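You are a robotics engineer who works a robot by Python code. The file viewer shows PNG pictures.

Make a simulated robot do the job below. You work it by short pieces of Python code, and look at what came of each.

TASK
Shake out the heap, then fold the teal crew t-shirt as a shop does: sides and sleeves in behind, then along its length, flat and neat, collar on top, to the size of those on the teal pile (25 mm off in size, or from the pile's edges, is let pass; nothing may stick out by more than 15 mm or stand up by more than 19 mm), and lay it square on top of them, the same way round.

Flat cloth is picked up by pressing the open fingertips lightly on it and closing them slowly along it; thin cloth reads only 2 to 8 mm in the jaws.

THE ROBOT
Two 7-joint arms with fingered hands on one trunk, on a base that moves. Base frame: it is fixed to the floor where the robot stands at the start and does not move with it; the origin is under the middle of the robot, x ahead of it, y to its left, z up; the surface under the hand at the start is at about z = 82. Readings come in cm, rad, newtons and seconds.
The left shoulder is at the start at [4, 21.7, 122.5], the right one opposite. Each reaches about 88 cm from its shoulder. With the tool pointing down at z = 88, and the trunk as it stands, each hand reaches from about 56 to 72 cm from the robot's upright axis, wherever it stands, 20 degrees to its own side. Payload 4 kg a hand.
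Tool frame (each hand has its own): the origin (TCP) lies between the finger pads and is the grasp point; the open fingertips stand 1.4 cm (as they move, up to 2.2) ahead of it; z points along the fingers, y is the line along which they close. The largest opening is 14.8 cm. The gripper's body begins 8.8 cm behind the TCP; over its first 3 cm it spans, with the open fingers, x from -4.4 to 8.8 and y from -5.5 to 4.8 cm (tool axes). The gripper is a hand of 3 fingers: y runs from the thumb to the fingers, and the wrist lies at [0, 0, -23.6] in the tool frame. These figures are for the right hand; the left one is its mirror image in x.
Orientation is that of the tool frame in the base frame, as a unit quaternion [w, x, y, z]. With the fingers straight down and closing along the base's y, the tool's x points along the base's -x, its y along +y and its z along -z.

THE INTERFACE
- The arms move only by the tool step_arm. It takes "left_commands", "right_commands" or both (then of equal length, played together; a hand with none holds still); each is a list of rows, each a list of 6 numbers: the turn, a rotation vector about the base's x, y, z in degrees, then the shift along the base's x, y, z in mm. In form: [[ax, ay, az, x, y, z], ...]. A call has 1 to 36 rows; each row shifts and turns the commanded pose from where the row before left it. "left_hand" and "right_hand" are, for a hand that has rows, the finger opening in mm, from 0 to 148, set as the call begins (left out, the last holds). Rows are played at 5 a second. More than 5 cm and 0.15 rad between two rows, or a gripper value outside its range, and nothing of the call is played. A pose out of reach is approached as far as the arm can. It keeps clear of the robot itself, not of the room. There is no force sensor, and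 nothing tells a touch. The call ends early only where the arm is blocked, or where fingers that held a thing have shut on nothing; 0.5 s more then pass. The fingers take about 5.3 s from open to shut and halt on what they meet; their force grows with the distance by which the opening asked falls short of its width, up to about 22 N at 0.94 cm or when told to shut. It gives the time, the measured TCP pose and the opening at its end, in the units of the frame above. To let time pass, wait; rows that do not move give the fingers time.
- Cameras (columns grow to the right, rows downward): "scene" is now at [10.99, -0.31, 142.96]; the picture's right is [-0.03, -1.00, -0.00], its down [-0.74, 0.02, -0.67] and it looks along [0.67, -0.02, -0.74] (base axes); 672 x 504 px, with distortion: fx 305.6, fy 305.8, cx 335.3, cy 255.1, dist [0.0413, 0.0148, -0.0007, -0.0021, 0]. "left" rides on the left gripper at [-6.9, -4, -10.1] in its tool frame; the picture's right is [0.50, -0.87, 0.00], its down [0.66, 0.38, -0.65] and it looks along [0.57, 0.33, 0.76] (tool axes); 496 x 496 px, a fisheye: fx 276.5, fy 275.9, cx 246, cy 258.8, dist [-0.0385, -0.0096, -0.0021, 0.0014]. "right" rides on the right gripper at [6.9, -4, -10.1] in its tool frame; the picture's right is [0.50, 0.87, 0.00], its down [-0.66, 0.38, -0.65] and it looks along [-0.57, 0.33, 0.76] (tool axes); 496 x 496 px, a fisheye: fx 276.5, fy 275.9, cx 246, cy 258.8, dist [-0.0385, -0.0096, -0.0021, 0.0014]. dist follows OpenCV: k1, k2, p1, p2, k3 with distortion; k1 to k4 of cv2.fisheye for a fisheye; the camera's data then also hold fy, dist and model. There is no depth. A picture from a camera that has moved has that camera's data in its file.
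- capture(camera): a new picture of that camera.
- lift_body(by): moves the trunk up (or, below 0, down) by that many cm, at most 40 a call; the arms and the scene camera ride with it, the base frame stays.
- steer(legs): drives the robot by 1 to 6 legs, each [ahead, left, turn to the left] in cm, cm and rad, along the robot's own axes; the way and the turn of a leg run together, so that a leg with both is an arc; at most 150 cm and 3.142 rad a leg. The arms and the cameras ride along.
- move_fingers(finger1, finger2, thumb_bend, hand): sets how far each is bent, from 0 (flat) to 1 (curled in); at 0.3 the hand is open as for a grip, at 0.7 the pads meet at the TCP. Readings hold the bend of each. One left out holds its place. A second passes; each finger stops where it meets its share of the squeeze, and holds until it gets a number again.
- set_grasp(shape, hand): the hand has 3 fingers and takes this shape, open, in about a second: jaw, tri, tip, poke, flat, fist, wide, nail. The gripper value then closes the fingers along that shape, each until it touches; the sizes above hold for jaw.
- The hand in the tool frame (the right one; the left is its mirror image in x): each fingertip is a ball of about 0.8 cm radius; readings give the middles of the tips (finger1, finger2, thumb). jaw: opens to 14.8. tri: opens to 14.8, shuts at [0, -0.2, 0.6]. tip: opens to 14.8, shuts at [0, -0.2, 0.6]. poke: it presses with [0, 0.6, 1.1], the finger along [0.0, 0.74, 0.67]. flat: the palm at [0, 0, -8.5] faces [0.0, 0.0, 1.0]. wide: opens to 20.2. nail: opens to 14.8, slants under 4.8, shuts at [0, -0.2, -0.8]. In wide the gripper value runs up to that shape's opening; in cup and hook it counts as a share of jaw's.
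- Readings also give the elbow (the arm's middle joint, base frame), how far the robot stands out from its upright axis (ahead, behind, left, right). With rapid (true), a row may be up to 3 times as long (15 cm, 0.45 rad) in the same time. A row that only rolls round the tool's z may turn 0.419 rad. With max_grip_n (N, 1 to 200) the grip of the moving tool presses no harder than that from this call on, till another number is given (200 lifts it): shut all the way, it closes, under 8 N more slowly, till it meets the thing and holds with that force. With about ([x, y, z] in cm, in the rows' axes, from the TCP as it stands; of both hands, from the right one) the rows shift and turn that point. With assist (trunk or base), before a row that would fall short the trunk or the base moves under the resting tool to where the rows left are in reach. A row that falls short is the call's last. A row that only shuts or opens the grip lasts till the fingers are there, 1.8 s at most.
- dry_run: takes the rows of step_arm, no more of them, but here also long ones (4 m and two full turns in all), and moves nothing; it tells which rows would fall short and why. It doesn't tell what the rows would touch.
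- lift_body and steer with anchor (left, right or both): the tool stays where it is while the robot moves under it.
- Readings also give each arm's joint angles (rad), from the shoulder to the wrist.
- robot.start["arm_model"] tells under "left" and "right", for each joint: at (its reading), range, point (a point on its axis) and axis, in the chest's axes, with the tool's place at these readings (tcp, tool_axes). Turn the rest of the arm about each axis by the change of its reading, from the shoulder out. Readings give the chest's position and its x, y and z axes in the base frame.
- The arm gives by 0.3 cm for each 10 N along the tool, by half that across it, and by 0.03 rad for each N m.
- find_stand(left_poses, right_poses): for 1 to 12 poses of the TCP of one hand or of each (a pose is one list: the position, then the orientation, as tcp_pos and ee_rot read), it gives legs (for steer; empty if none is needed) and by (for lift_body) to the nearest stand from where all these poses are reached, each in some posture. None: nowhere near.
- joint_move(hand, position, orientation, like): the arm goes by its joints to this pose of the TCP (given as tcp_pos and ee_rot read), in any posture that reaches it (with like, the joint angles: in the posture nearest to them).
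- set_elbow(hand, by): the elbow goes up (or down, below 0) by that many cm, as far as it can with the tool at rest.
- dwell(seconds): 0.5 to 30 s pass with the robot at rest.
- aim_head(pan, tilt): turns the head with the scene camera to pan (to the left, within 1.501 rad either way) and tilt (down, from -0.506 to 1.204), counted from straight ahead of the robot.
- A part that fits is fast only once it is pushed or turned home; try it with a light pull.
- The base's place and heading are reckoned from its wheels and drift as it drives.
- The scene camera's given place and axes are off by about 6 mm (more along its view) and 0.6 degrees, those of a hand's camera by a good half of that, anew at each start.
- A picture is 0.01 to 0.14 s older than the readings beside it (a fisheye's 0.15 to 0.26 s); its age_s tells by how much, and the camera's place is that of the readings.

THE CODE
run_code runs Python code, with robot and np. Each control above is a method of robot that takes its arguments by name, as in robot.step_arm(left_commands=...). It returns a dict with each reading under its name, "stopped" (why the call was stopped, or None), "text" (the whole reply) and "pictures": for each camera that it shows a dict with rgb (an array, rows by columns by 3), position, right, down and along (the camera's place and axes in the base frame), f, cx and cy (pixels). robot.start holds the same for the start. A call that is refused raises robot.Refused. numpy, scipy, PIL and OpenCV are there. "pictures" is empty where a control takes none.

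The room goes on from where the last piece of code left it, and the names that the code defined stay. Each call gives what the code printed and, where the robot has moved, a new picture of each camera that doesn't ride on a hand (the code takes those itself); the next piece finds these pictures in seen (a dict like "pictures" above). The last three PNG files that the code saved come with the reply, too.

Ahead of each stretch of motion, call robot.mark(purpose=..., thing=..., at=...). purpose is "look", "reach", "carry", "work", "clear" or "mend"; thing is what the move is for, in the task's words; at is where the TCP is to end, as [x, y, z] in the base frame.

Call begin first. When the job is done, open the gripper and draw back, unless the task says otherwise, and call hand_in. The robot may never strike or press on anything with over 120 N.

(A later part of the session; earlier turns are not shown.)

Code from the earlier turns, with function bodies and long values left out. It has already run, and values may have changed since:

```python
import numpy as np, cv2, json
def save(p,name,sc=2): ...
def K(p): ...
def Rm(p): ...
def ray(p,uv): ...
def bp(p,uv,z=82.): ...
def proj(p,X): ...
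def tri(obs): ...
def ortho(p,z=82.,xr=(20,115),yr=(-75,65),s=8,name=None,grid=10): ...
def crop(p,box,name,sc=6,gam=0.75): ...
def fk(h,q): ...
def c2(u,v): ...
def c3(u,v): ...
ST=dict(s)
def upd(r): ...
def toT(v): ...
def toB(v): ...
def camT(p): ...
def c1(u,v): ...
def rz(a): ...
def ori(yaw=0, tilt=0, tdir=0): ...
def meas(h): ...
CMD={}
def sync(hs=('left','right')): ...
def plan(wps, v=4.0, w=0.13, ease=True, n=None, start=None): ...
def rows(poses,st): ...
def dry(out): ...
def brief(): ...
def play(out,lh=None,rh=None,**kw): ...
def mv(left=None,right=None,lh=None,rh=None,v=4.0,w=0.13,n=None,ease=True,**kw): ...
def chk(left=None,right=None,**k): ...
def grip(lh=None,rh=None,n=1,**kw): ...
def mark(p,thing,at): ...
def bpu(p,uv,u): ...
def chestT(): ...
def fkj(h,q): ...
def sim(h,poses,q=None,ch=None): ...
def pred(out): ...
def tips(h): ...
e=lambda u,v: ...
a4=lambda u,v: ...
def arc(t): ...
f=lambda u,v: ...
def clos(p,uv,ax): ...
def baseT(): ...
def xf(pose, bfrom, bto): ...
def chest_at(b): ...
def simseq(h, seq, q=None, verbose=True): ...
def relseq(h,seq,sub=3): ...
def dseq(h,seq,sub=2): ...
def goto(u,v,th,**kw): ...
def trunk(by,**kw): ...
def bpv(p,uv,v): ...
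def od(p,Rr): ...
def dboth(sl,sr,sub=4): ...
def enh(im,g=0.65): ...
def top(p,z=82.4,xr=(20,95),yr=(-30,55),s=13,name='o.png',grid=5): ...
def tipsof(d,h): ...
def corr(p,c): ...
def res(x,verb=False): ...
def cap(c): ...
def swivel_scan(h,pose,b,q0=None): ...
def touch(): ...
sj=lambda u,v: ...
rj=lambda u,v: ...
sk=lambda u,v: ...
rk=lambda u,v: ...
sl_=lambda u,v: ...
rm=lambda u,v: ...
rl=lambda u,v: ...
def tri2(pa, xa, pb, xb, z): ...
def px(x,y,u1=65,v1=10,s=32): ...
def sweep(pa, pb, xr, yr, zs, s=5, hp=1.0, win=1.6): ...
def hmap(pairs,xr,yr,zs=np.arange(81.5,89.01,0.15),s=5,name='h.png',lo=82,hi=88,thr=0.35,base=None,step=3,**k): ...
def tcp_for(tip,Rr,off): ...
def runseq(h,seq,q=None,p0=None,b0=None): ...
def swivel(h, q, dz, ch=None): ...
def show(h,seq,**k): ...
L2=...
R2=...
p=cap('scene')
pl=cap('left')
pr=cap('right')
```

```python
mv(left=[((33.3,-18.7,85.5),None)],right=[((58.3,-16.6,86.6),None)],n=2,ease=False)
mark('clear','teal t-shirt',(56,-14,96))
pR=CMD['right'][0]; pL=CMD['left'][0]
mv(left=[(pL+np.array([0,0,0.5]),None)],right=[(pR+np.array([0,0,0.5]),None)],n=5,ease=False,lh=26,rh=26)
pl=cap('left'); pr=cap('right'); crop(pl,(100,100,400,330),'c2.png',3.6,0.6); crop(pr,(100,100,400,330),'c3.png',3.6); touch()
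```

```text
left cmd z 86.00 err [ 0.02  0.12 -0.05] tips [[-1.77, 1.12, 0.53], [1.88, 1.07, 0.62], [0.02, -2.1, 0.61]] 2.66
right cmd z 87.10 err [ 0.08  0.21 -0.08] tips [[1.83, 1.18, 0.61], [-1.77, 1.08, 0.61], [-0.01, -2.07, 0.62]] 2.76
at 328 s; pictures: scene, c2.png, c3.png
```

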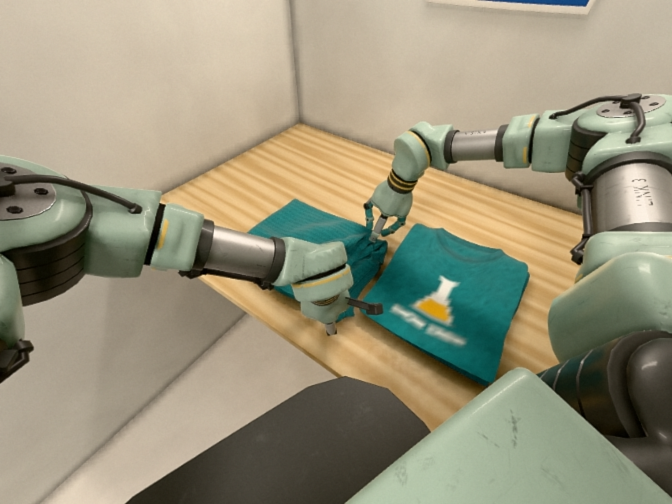

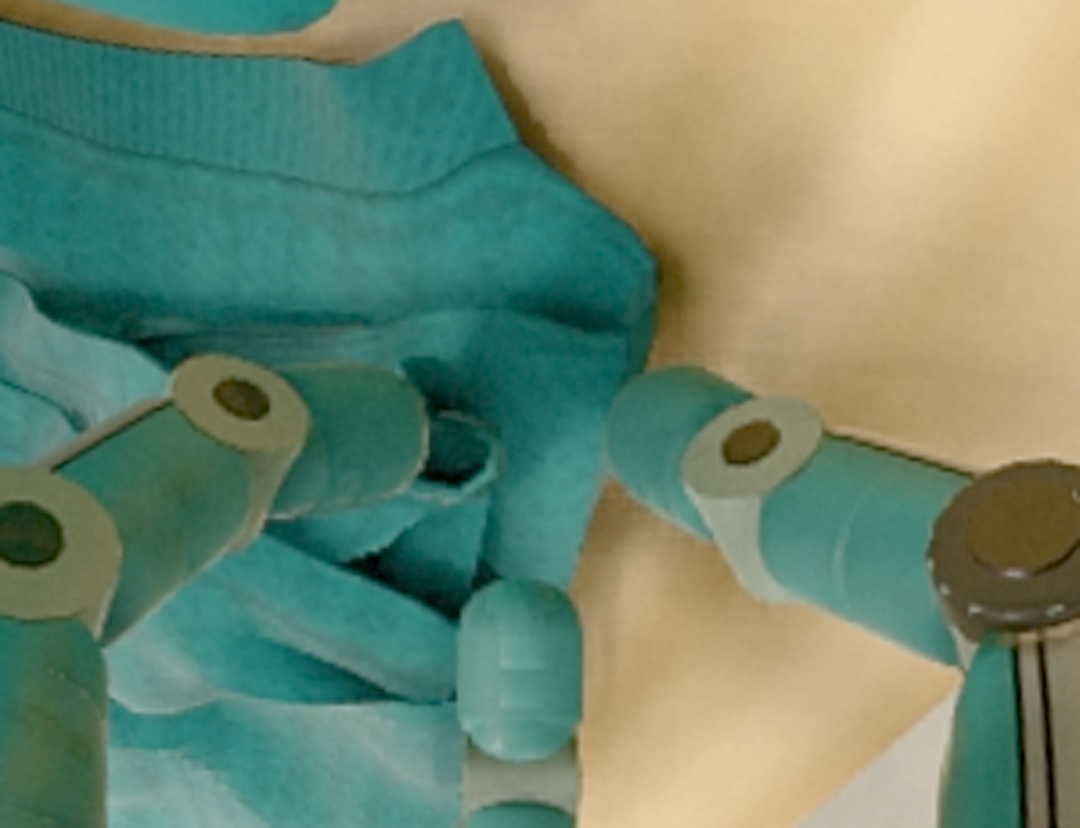

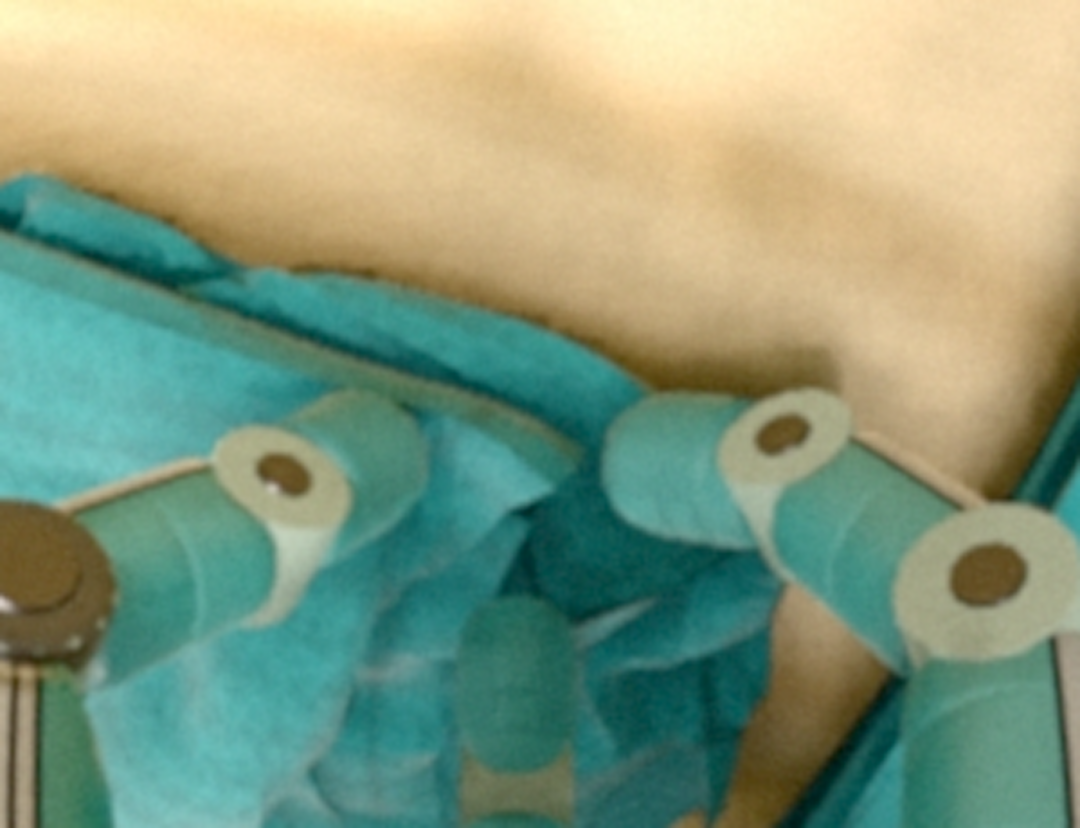

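```python
B=baseT()
Lw=[((33,-18.7,91),ori(-40,21,30)),((24,-12,100),ori(-5,20,45)),((13,-3,104),ori(30,20,60))]
Rw=[((58.3,-16.6,92),ori(160,13,100)),((54,-12,98),ori(160,6,100)),((49,-7,101),ori(160,0,0))]
o=plan({'left':Lw,'right':Rw},v=4); pred(o)
mv(left=Lw,right=Rw,v=4)
p=cap('scene'); pr=cap('right'); save(pr,'r.png')
crop(p,(205,180,405,335),'c.png',6)
top(p,z=84.5,xr=(22,76),yr=(-52,18),s=17,name='o2.png')
```

```text
left rows 13 elbow end [-16.  -0. 133.] max v -0.0 min z 123.0 q end [ 2.01  0.36 -1.83  2.06 -2.06  1.54 -0.93] qmin [ 1.7 -0.3 -2.   1.6 -2.2  1.2 -1.7] qmax [ 2.   0.4 -1.8  2.1 -2.1  1.5 -0.9]
right rows 13 elbow end [ 49. -35. 128.] max v -35.0 min z 120.0 q end [ 1.96  0.67 -2.09  1.33 -1.72  1.67 -0.04] qmin [ 1.7  0.7 -2.1  1.3 -1.8  1.2 -0.1] qmax [ 2.   1.1 -2.1  1.5 -1.7  1.7 -0. ]
at 331 s; pictures: scene, r.png, c.png, o2.png
```

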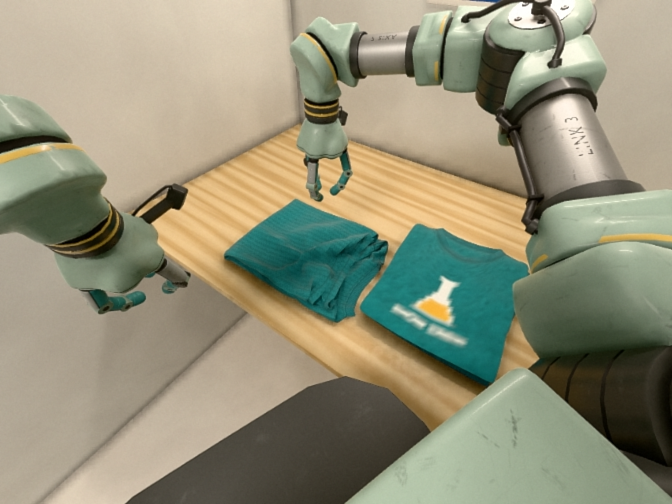

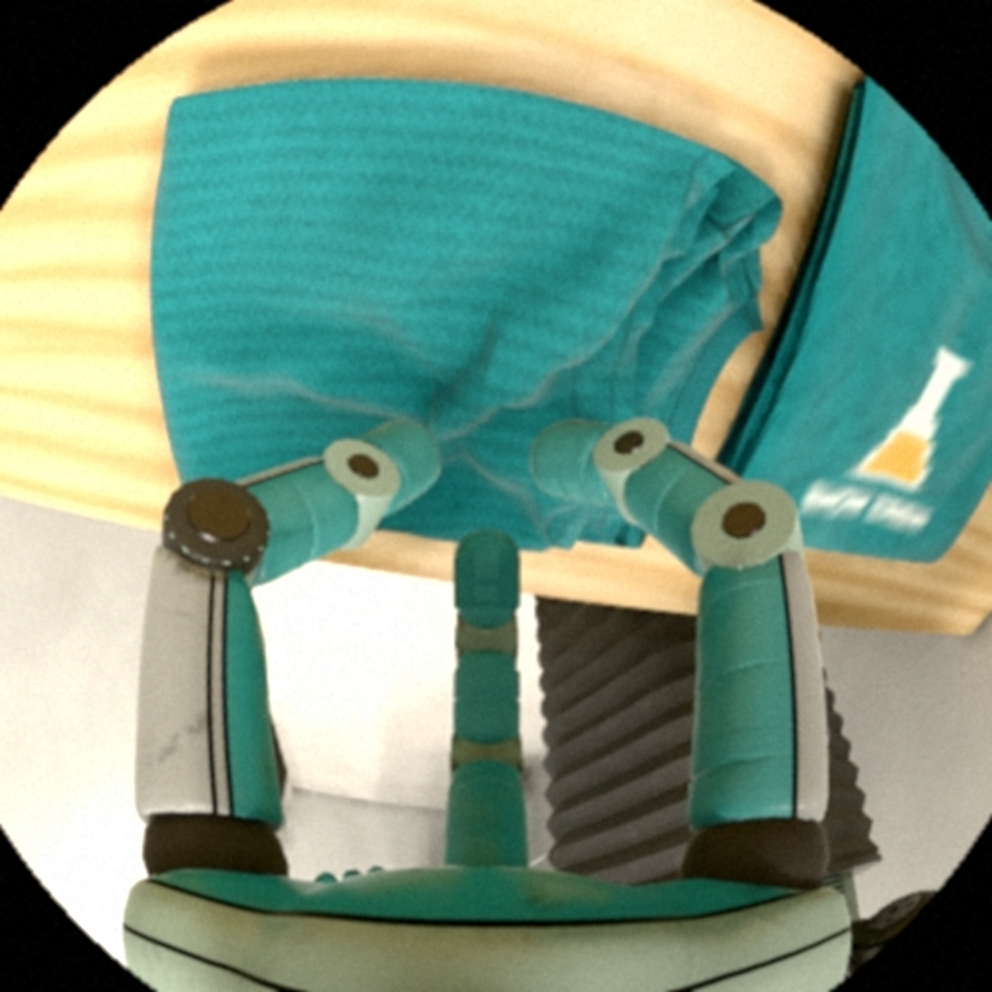

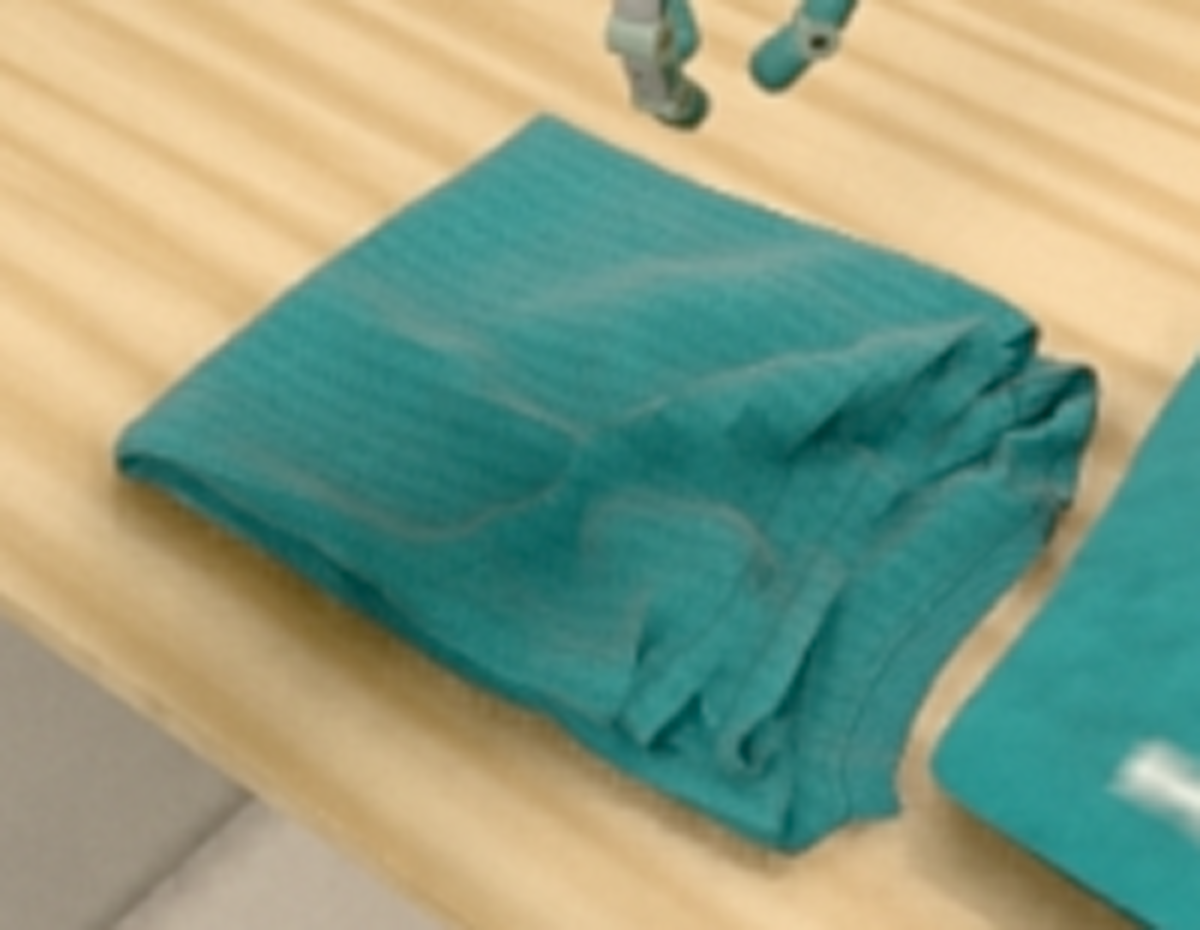

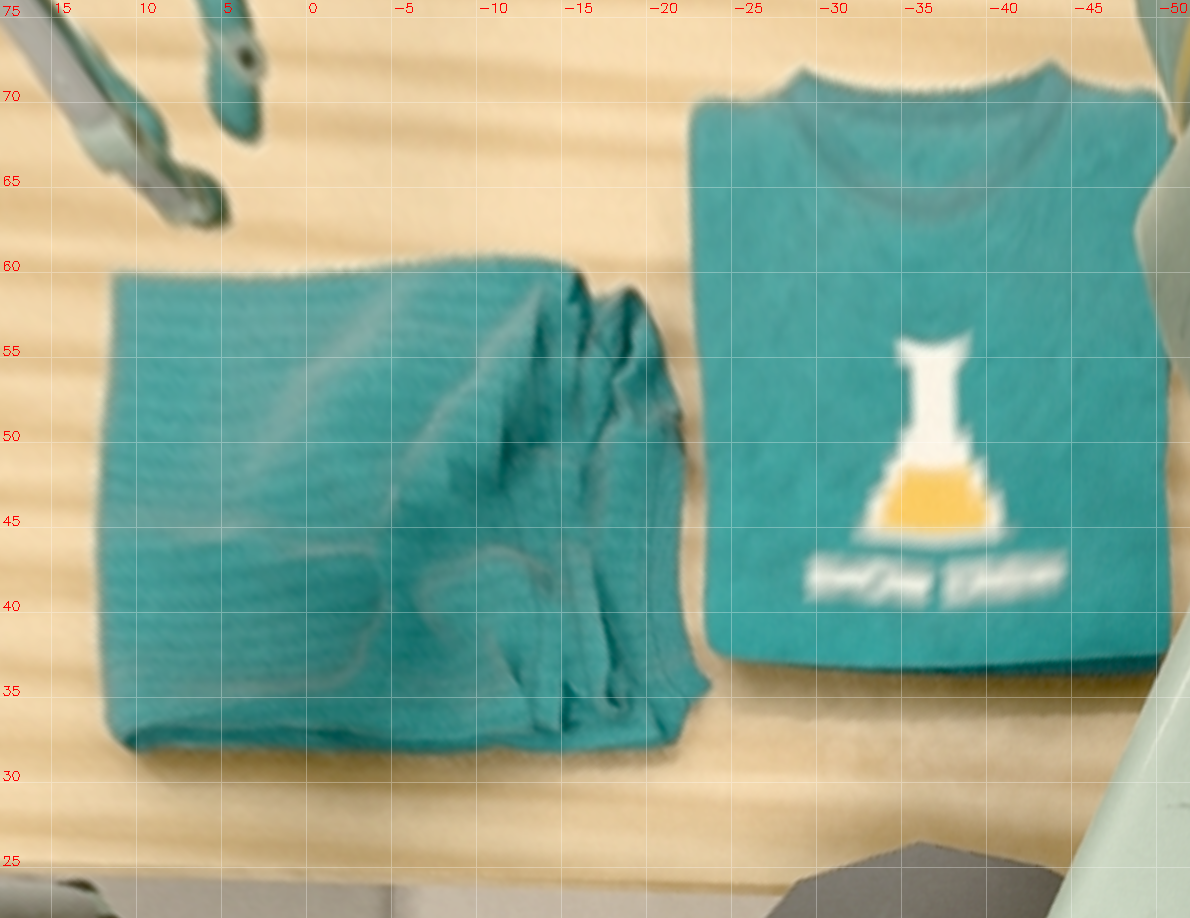

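```python
H,C=hmap([(p,pr)],(28,64),(-28,16),name='h.png',step=2,win=1.3,hp=0.9,thr=0.3,zs=np.arange(81.5,90.01,0.15),hi=89)
top(pr,z=85,xr=(28,64),yr=(-28,16),s=26,name='o3.png')
top(p,z=85,xr=(28,64),yr=(-28,16),s=26,name='o2.png')
```

```text
at 331 s; pictures: h.png, o3.png, o2.png
```

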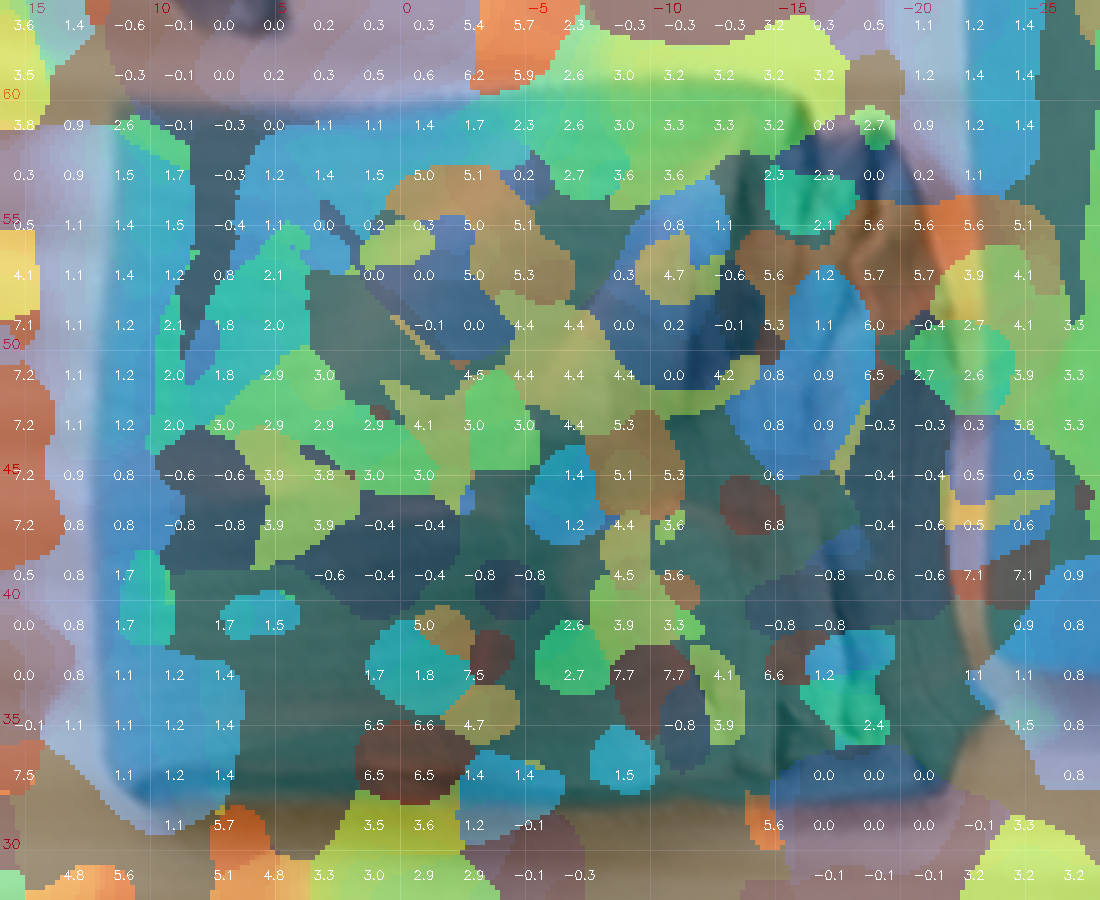

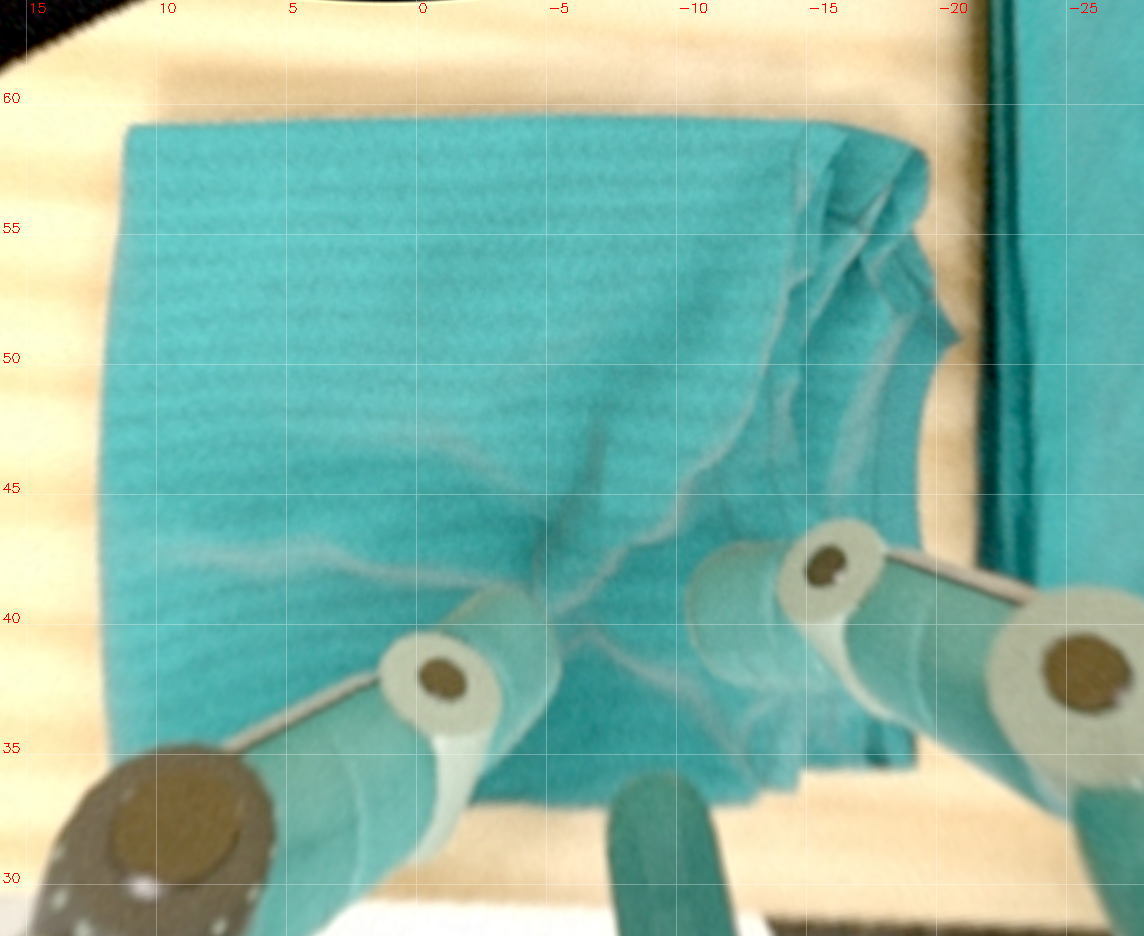

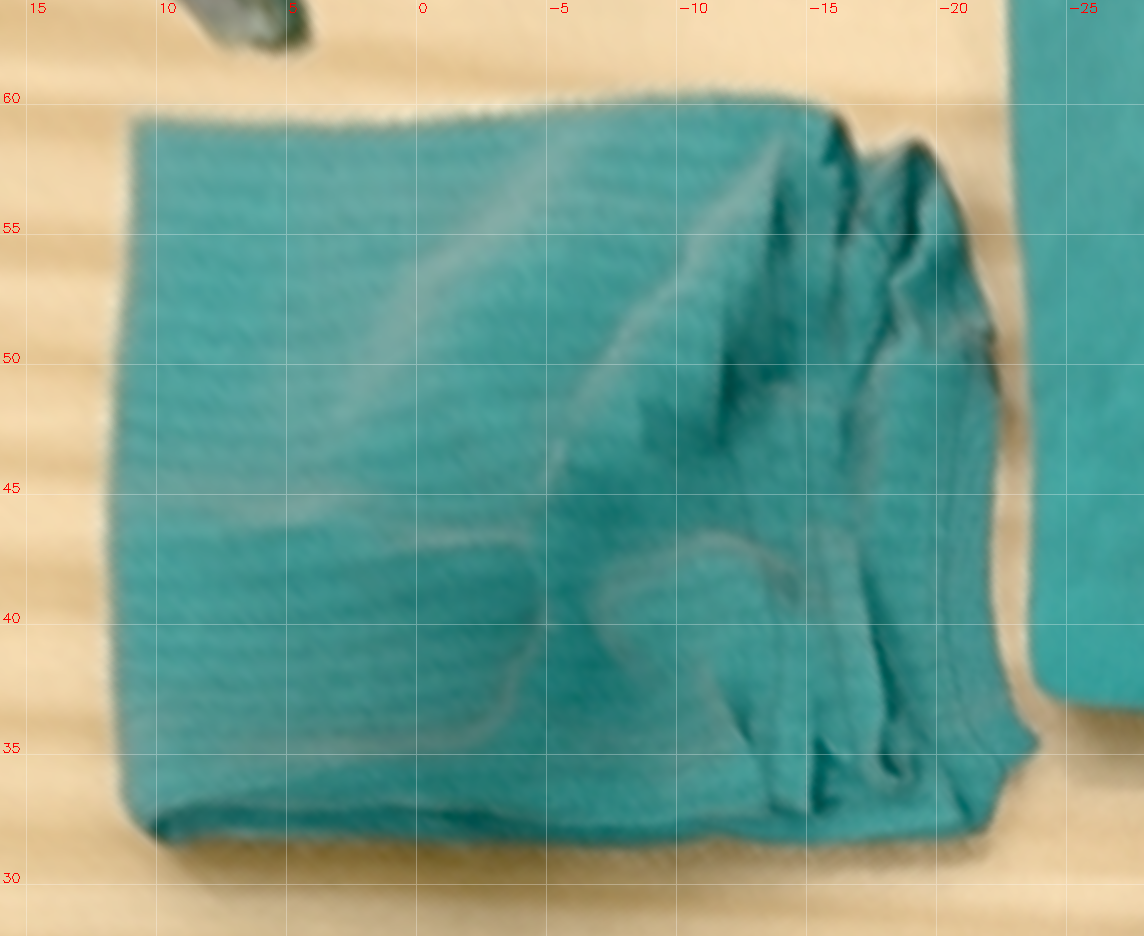

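```python
Sx=(-20,-12,-2,118.4)
rl=xf(CMD['left'],B,Sx); 
for ub,zb in ((-18,118.4),(-28,118.4),(-28,108)):
  Sx=(ub,-10,-2,zb); print('--- base',Sx)
  for t,az in ((45,0),(45,20),(60,0),(60,20),(60,35),(75,20),(75,35)):
    qs=[]
    for h,v,sg,yaw in (('left',10,-1,30),('right',-12,1,150)):
        P0=xf((np.array([25+ub+20,-10+(-sg)*18,100]),ori(yaw,20,0)),(ub,-10,0,118.4),(ub,-10,0,zb))
        q=np.array(ST[h+'_joint angles']); p0=xf(CMD[h],B,Sx)
        r=runseq(h,[(P0,Sx),(((22,v,83.5),ori(yaw+sg*az,t,sg*az)),Sx)],q=q,p0=p0,b0=Sx)
        qs.append((r[-1]['e'],r[-1]['q'][[1,3,4,5,6]]))
    print(t,az,'L',*qs[0],'R',*qs[1])
```

```text
--- base (-18, -10, -2, 118.4)
45 0 L [ 15.  34. 111.] [ 0.74  2.54 -3.77  2.01  0.42] R [ 22. -27. 117.] [-0.11  2.27 -3.24  2.01  0.92]
45 20 L [  7.  41. 111.] [ 1.05  2.5  -3.59  1.37  0.2 ] R [ 22. -35. 115.] [ 0.12  2.35 -3.47  1.81  0.63]
60 0 L [ 17.  30. 108.] [ 0.6   2.49 -4.42  2.48  0.28] R [ 20. -19. 115.] [-0.33  2.23 -3.52  2.38  0.98]
60 20 L [  5.  42. 108.] [ 1.06  2.45 -4.13  1.43  0.37] R [ 21. -31. 112.] [-0.02  2.34 -3.99  2.24  0.61]
60 35 L [ -0.  45. 110.] [ 1.24  2.35 -3.96  0.81  0.44] R [ 18. -44. 109.] [ 0.37  2.34 -3.99  1.67  0.42]
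75 20 L [  4.  41. 105.] [ 1.02  2.3  -4.62  1.58  0.5 ] R [ 20. -24. 109.] [-0.23  2.22 -4.68  2.98  0.25]
75 35 L [ -1.  44. 107.] [ 1.2   2.2  -4.62  0.94  0.85] R [ 17. -45. 104.] [ 0.38  2.23 -4.45  1.81  0.43]
--- base (-28, -10, -2, 118.4)
45 0 L [  4.  35. 112.] [ 0.8   2.25 -3.39  1.58  0.38] R [ 12. -33. 117.] [ 0.07  2.   -3.11  1.67  0.74]
45 20 L [ -1.  40. 112.] [ 0.99  2.21 -3.23  1.08  0.14] R [ 11. -41. 115.] [ 0.28  2.07 -3.22  1.39  0.5 ]
60 0 L [  5.  34. 110.] [ 0.75  2.25 -3.89  1.82  0.46] R [ 12. -29. 115.] [-0.07  2.01 -3.46  1.99  0.83]
60 20 L [ -3.  41. 109.] [ 1.02  2.2  -3.78  1.1   0.42] R [ 10. -40. 112.] [ 0.25  2.09 -3.71  1.64  0.6 ]
60 35 L [ -7.  43. 109.] [ 1.13  2.09 -3.59  0.56  0.36] R [  7. -48. 109.] [ 0.49  2.07 -3.68  1.16  0.46]
75 20 L [ -4.  40. 106.] [ 0.99  2.1  -4.31  1.22  0.67] R [ 10. -38. 109.] [ 0.19  2.01 -4.15  1.93  0.61]
75 35 L [ -9.  43. 105.] [ 1.12  1.98 -4.41  0.6   0.98] R [  5. -48. 105.] [ 0.5   1.99 -4.17  1.27  0.64]
--- base (-28, -10, -2, 108)
45 0 L [  4.  36. 109.] [ 0.85  2.41 -3.13  1.66  0.27] R [ 11. -35. 116.] [ 0.11  2.14 -2.88  1.67  0.68]
45 20 L [ -2.  41. 107.] [ 1.06  2.37 -2.92  1.19 -0.04] R [ 10. -42. 113.] [ 0.32  2.21 -2.97  1.4   0.44]
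60 0 L [  5.  35. 107.] [ 0.8   2.47 -3.69  1.9   0.35] R [ 11. -30. 115.] [-0.03  2.2  -3.26  1.97  0.82]
60 20 L [ -4.  43. 104.] [ 1.12  2.42 -3.46  1.16  0.21] R [ 11. -41. 111.] [ 0.28  2.29 -3.5   1.67  0.56]
60 35 L [ -8.  45. 104.] [ 1.24  2.29 -3.13  0.63  0.05] R [  8. -49. 107.] [ 0.53  2.27 -3.43  1.22  0.37]
75 20 L [ -5.  43. 101.] [ 1.12  2.37 -4.02  1.22  0.46] R [ 11. -38. 108.] [ 0.2   2.27 -4.01  2.01  0.55]
75 35 L [-10.  45. 101.] [ 1.26  2.24 -3.93  0.58  0.65] R [  7. -50. 102.] [ 0.55  2.24 -3.94  1.33  0.5 ]
at 331 s; pictures: none, as the robot has not moved
```

```python
mark('work','teal t-shirt, turn the folded shirt collar toward me',(46,-4,83))
r=upd(robot.set_grasp(shape='wide',hand='right')); print(r['right_fingertips'],r['right_grip_width'])
OW=ori(192,0,0)
zt=np.mean([t[2] for t in r['right_fingertips']]); print(zt)
o=plan({'right':[((46.3,-4.2,92),OW),((46,-4,87),OW)]},v=3); pred(o)
print([(np.array([46,-4,87])+OW@np.array(t)).round(1) for t in r['right_fingertips']])
```

```text
[[9.39, 5.41, -0.97], [-9.27, 5.38, -0.9], [0.01, -9.88, -0.58]] 16.13
-0.8166666666666668
right rows 8 elbow end [ 48. -30. 120.] max v -30.0 min z 120.0 q end [ 1.67  0.58 -2.05  1.26 -1.76  1.42 -0.43] qmin [ 1.7  0.6 -2.1  1.3 -1.8  1.4 -0.4] qmax [ 1.9  0.7 -2.   1.3 -1.7  1.7 -0.1]
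[array([56.3, -7.3, 88. ]), array([ 38.1, -11.2,  87.9]), array([44. ,  5.7, 87.6])]
at 332 s; pictures: scene
```

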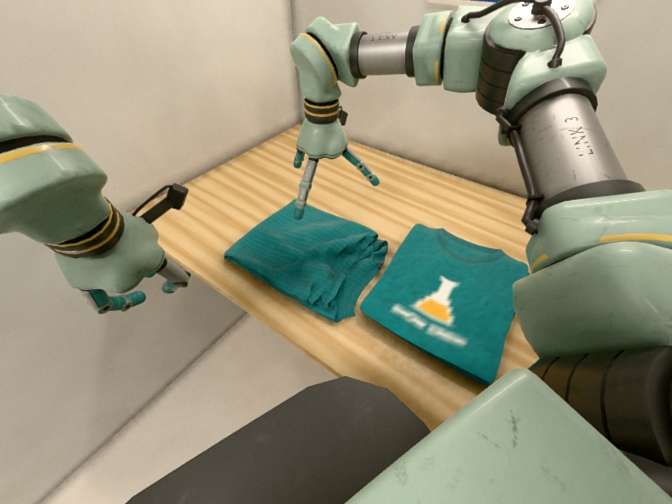

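```python
mv(right=[((46.3,-4.2,91),OW),((46,-4,83.1),OW)],v=2.8)
touch(); print(tips('right').round(2))
pr=cap('right'); save(pr,'r.png')
```

```text
left cmd z 104.00 err [-0.02  0.09  0.02] tips [[-1.77, 1.12, 0.53], [1.79, 1.13, 0.61], [0.02, -2.1, 0.61]] 2.66
right cmd z 83.10 err [0.03 0.18 0.03] tips [[9.56, 5.55, -1.21], [-9.64, 5.41, -1.18], [0.05, -10.87, -1.38]] 20.12
[[ 56.54  -7.23  84.37]
 [ 37.74 -11.13  84.3 ]
 [ 43.79   6.82  84.49]]
at 335 s; pictures: scene, r.png
```

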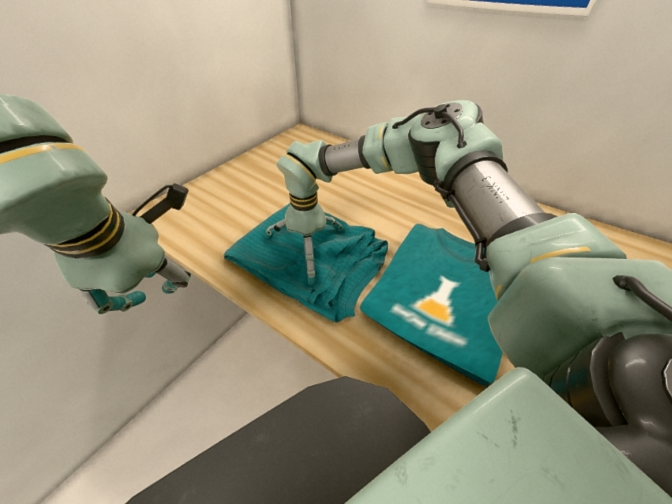

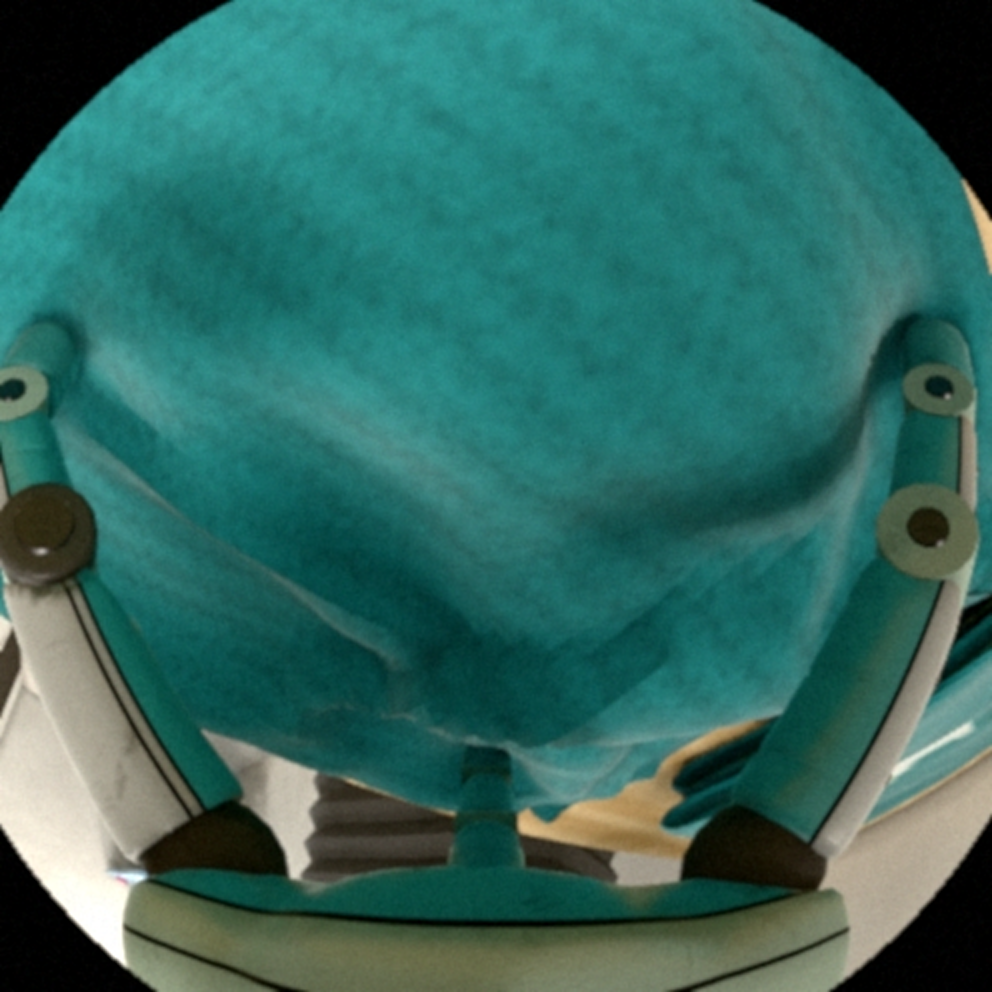

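```python
mv(right=[((46,-4,82.2),OW)],n=2,ease=False)
touch(); print(tips('right').round(2)); brief()
```

```text
left cmd z 104.00 err [-0.02  0.08  0.02] tips [[-1.77, 1.12, 0.53], [1.79, 1.13, 0.61], [0.02, -2.1, 0.61]] 2.66
right cmd z 82.20 err [0.14 0.27 0.23] tips [[9.43, 5.33, -1.14], [-9.77, 5.63, -1.36], [0.05, -10.87, -1.38]] 20.09
[[ 56.47  -6.96  83.66]
 [ 37.76 -11.29  83.73]
 [ 43.89   6.9   83.78]]
left tcp [ 12.98  -2.92 104.02] err [-0.02  0.08  0.02] z-axis [ 0.18  0.29 -0.94] w 2.66 elbow [-17.  -0. 133.] q [2.012, 0.36, -1.824, 2.082, -2.065, 1.548, -0.92]
right tcp [46.14 -3.73 82.43] err [0.14 0.27 0.23] z-axis [ 0.01 -0.   -1.  ] w 20.09 elbow [ 48. -30. 117.] q [1.58, 0.567, -2.035, 1.229, -1.789, 1.346, -0.394]
base [ -2.9 -46.4] 1.138 chest z 118.39 t 336.8 stopped None
at 337 s; pictures: scene
```

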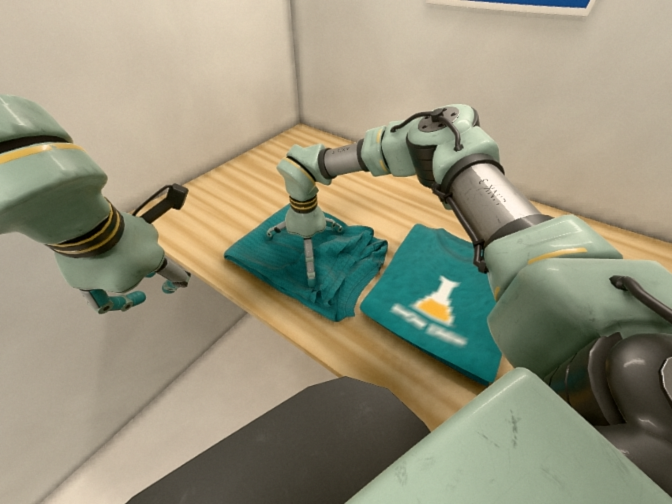

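```python
Rw=[((45.8,-2.2,82.25),ori(187,0,0)),((44.2,0,82.25),ori(166,0,0))]
mv(right=Rw,v=1.2,w=0.06)
touch()
p=cap('scene'); crop(p,(195,180,405,345),'c.png',5.6)
```

```text
left cmd z 104.00 err [-0.04  0.11  0.01] tips [[-1.77, 1.12, 0.53], [1.79, 1.13, 0.61], [0.02, -2.1, 0.61]] 2.66
right cmd z 82.25 err [0.11 0.31 0.18] tips [[9.44, 5.54, -1.17], [-9.74, 5.57, -1.43], [-0.03, -10.76, -1.21]] 20.05
at 342 s; pictures: scene, c.png
```

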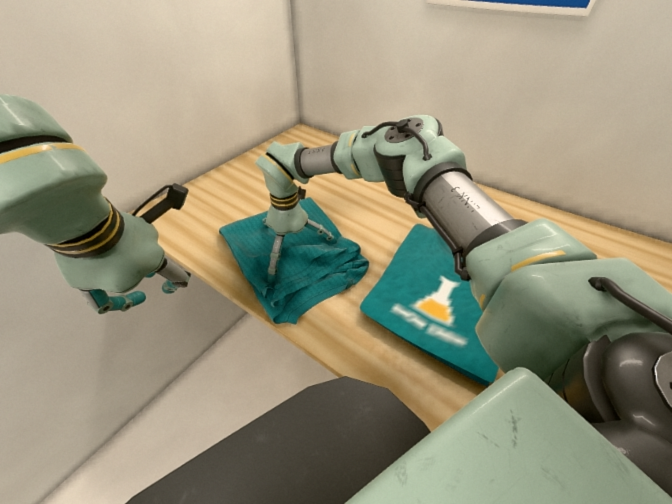

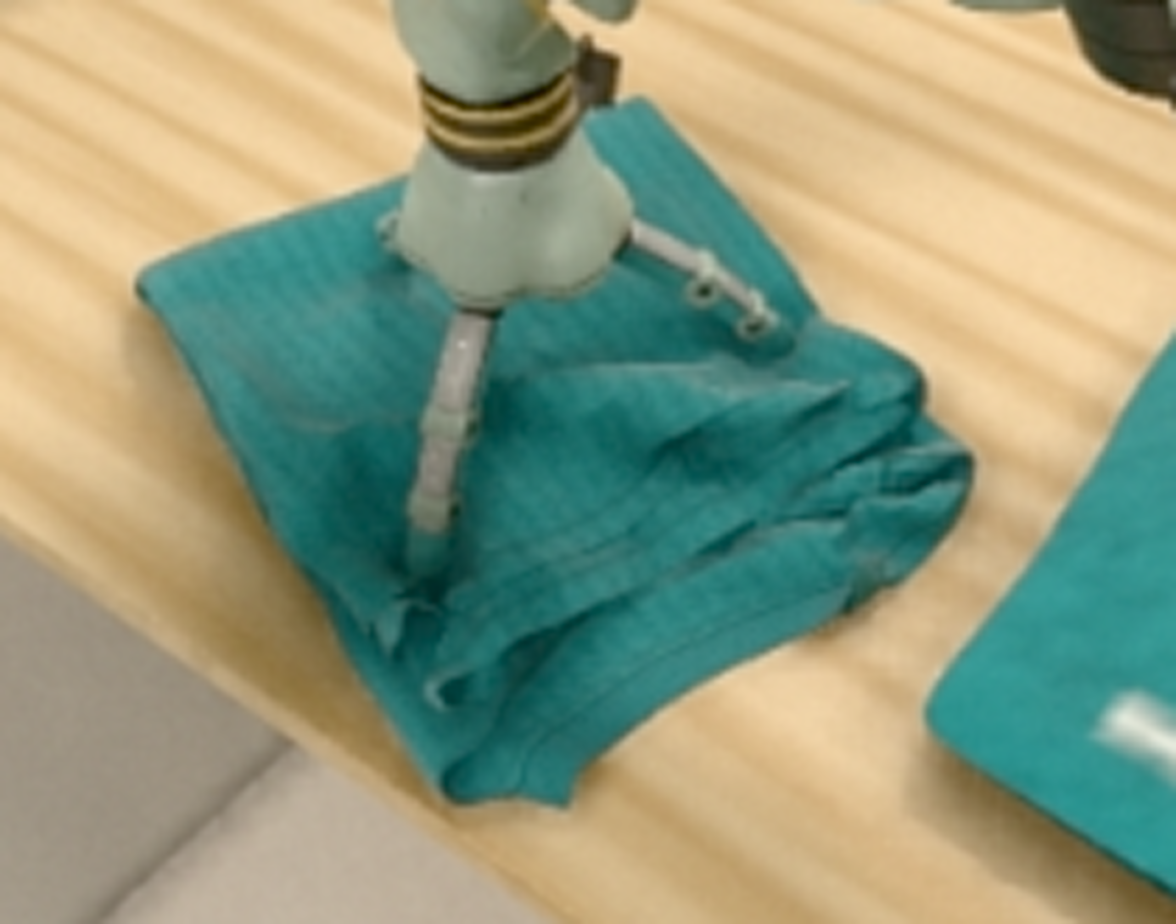

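```python
import inspect
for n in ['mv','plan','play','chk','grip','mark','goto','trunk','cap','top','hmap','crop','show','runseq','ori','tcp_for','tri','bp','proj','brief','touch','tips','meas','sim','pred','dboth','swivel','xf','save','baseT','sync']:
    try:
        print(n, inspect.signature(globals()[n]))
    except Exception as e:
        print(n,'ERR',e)
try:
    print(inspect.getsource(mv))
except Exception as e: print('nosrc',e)
brief()
p=cap('scene')
save(p,'s.png')
```

```text
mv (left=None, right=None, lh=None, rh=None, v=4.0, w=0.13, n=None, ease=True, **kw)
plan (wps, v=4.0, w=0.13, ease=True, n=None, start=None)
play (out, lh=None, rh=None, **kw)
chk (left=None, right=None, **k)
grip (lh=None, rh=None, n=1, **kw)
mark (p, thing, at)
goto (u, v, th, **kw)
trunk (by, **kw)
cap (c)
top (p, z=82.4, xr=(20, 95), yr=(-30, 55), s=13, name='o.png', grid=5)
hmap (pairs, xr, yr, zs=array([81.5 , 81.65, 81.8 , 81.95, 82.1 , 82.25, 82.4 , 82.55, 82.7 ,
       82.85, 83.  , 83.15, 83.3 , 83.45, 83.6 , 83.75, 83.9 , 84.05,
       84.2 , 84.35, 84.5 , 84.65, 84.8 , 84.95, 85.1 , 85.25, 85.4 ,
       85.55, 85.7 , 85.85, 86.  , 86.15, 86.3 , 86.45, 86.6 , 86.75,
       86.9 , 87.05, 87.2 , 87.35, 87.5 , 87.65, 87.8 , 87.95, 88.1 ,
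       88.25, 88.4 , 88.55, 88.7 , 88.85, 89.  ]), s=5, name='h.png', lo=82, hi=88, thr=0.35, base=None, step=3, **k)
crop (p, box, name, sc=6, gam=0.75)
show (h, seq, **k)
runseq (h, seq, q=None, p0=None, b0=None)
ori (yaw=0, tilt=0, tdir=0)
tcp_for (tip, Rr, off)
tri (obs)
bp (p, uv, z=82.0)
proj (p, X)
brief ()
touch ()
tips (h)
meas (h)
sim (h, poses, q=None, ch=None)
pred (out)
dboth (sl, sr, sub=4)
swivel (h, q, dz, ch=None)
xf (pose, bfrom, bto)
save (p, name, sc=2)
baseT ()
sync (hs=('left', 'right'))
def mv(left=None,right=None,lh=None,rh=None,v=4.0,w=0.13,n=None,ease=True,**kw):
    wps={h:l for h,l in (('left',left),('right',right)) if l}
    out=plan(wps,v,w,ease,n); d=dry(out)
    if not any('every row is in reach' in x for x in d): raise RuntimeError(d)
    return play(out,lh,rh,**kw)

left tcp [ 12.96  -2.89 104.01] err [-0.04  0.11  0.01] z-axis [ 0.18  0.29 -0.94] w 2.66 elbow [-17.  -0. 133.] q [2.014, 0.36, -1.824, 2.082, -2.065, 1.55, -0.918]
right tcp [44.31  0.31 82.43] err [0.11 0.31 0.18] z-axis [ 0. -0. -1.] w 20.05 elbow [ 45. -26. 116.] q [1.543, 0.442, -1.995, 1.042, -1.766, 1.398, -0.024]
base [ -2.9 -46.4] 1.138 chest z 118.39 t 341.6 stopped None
at 344 s; pictures: s.png
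```

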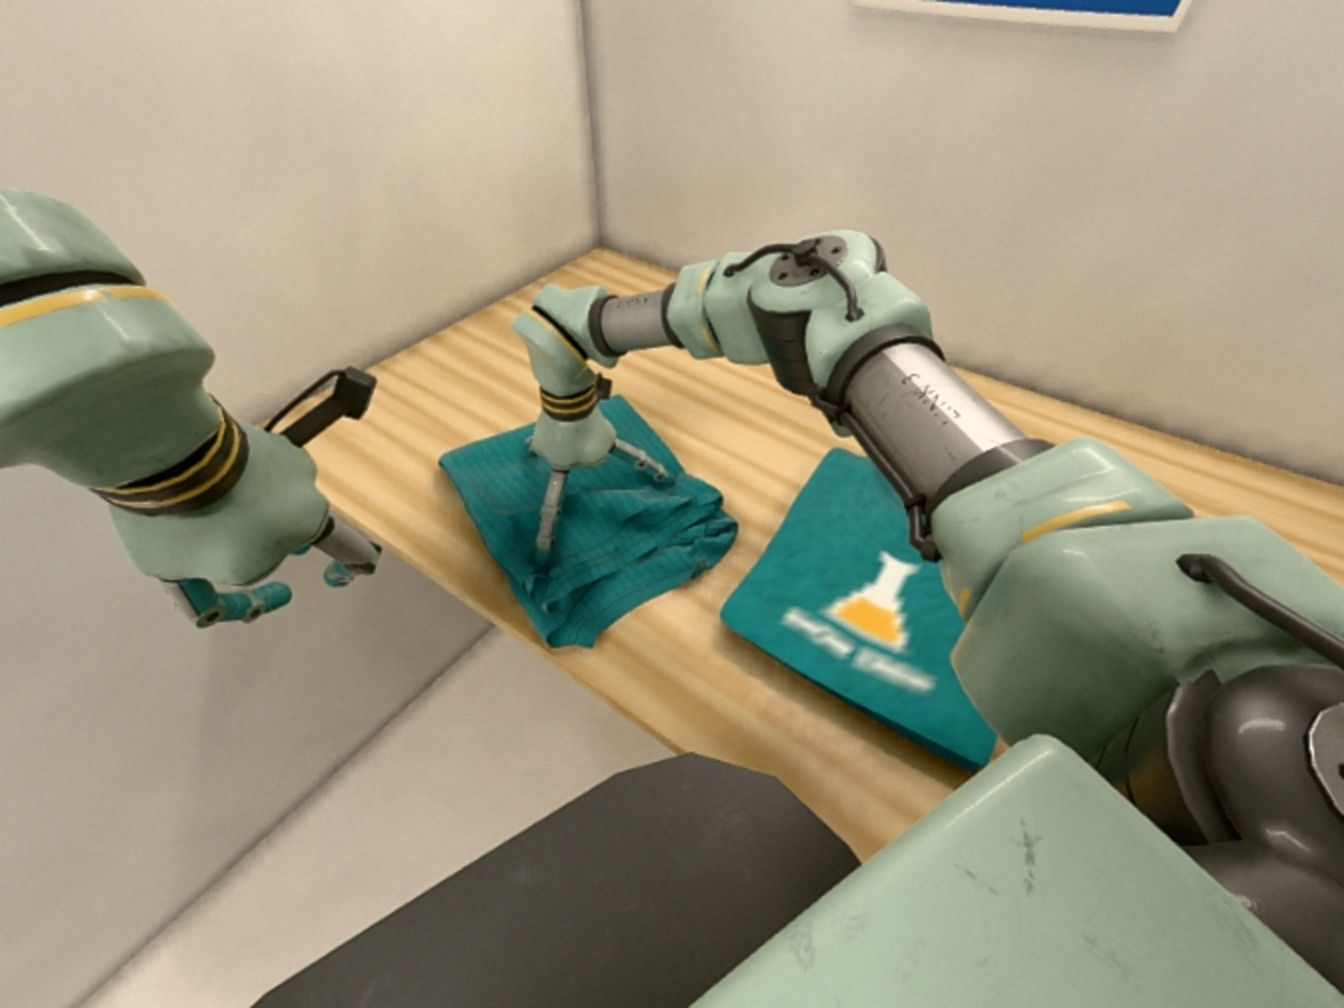

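```python
top(p,z=83.5,xr=(15,80),yr=(-35,35),s=14,name='o.png')
```

```text
at 344 s; pictures: o.png
```

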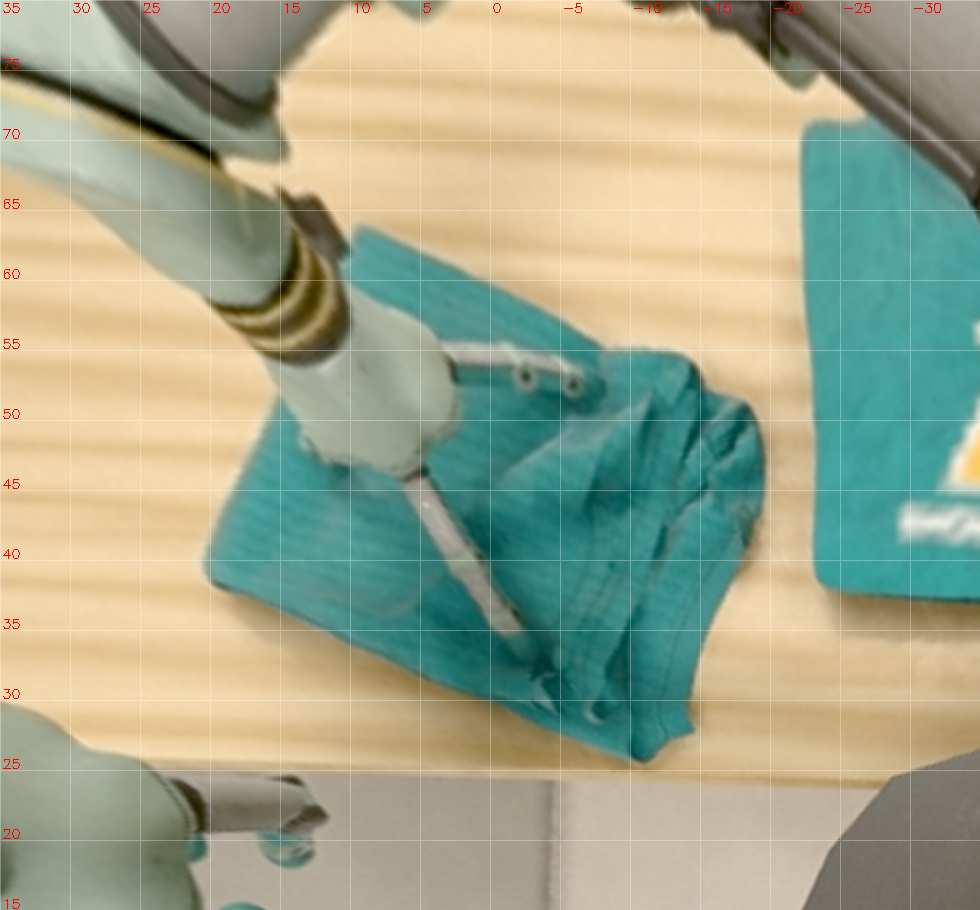

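```python
mark('work','folded teal t-shirt (turn it on the table, shoulders to the edge)',(37.7,-2,82.25))
wp=[((42,0,82.25),ori(135)),((40,-1,82.25),ori(110))]
print(chk(right=wp+[((37,-2,82.25),ori(98))]))
mv(right=wp,v=1.2,w=0.06)
touch(); brief()
p=cap('scene'); top(p,z=83.5,xr=(12,72),yr=(-30,30),s=17,name='o.png')
save(cap('right'),'r.png')
```

```text
['every row is in reach']
left cmd z 104.00 err [-0.04  0.12 -0.02] tips [[-1.77, 1.12, 0.53], [1.79, 1.13, 0.61], [0.02, -2.1, 0.61]] 2.66
right cmd z 82.25 err [0.01 0.21 0.15] tips [[9.52, 5.39, -1.17], [-9.4, 5.54, -1.17], [0.03, -10.88, -1.47]] 20.16
left tcp [ 12.96  -2.88 103.98] err [-0.04  0.12 -0.02] z-axis [ 0.18  0.29 -0.94] w 2.66 elbow [-17.  -0. 133.] q [2.012, 0.36, -1.824, 2.082, -2.065, 1.548, -0.92]
right tcp [40.01 -0.79 82.4 ] err [0.01 0.21 0.15] z-axis [-0. -0. -1.] w 20.16 elbow [ 45. -27. 117.] q [1.557, 0.456, -1.988, 1.227, -1.824, 1.381, 1.133]
base [ -2.9 -46.4] 1.138 chest z 118.37 t 348.0 stopped None
at 350 s; pictures: scene, o.png, r.png
```

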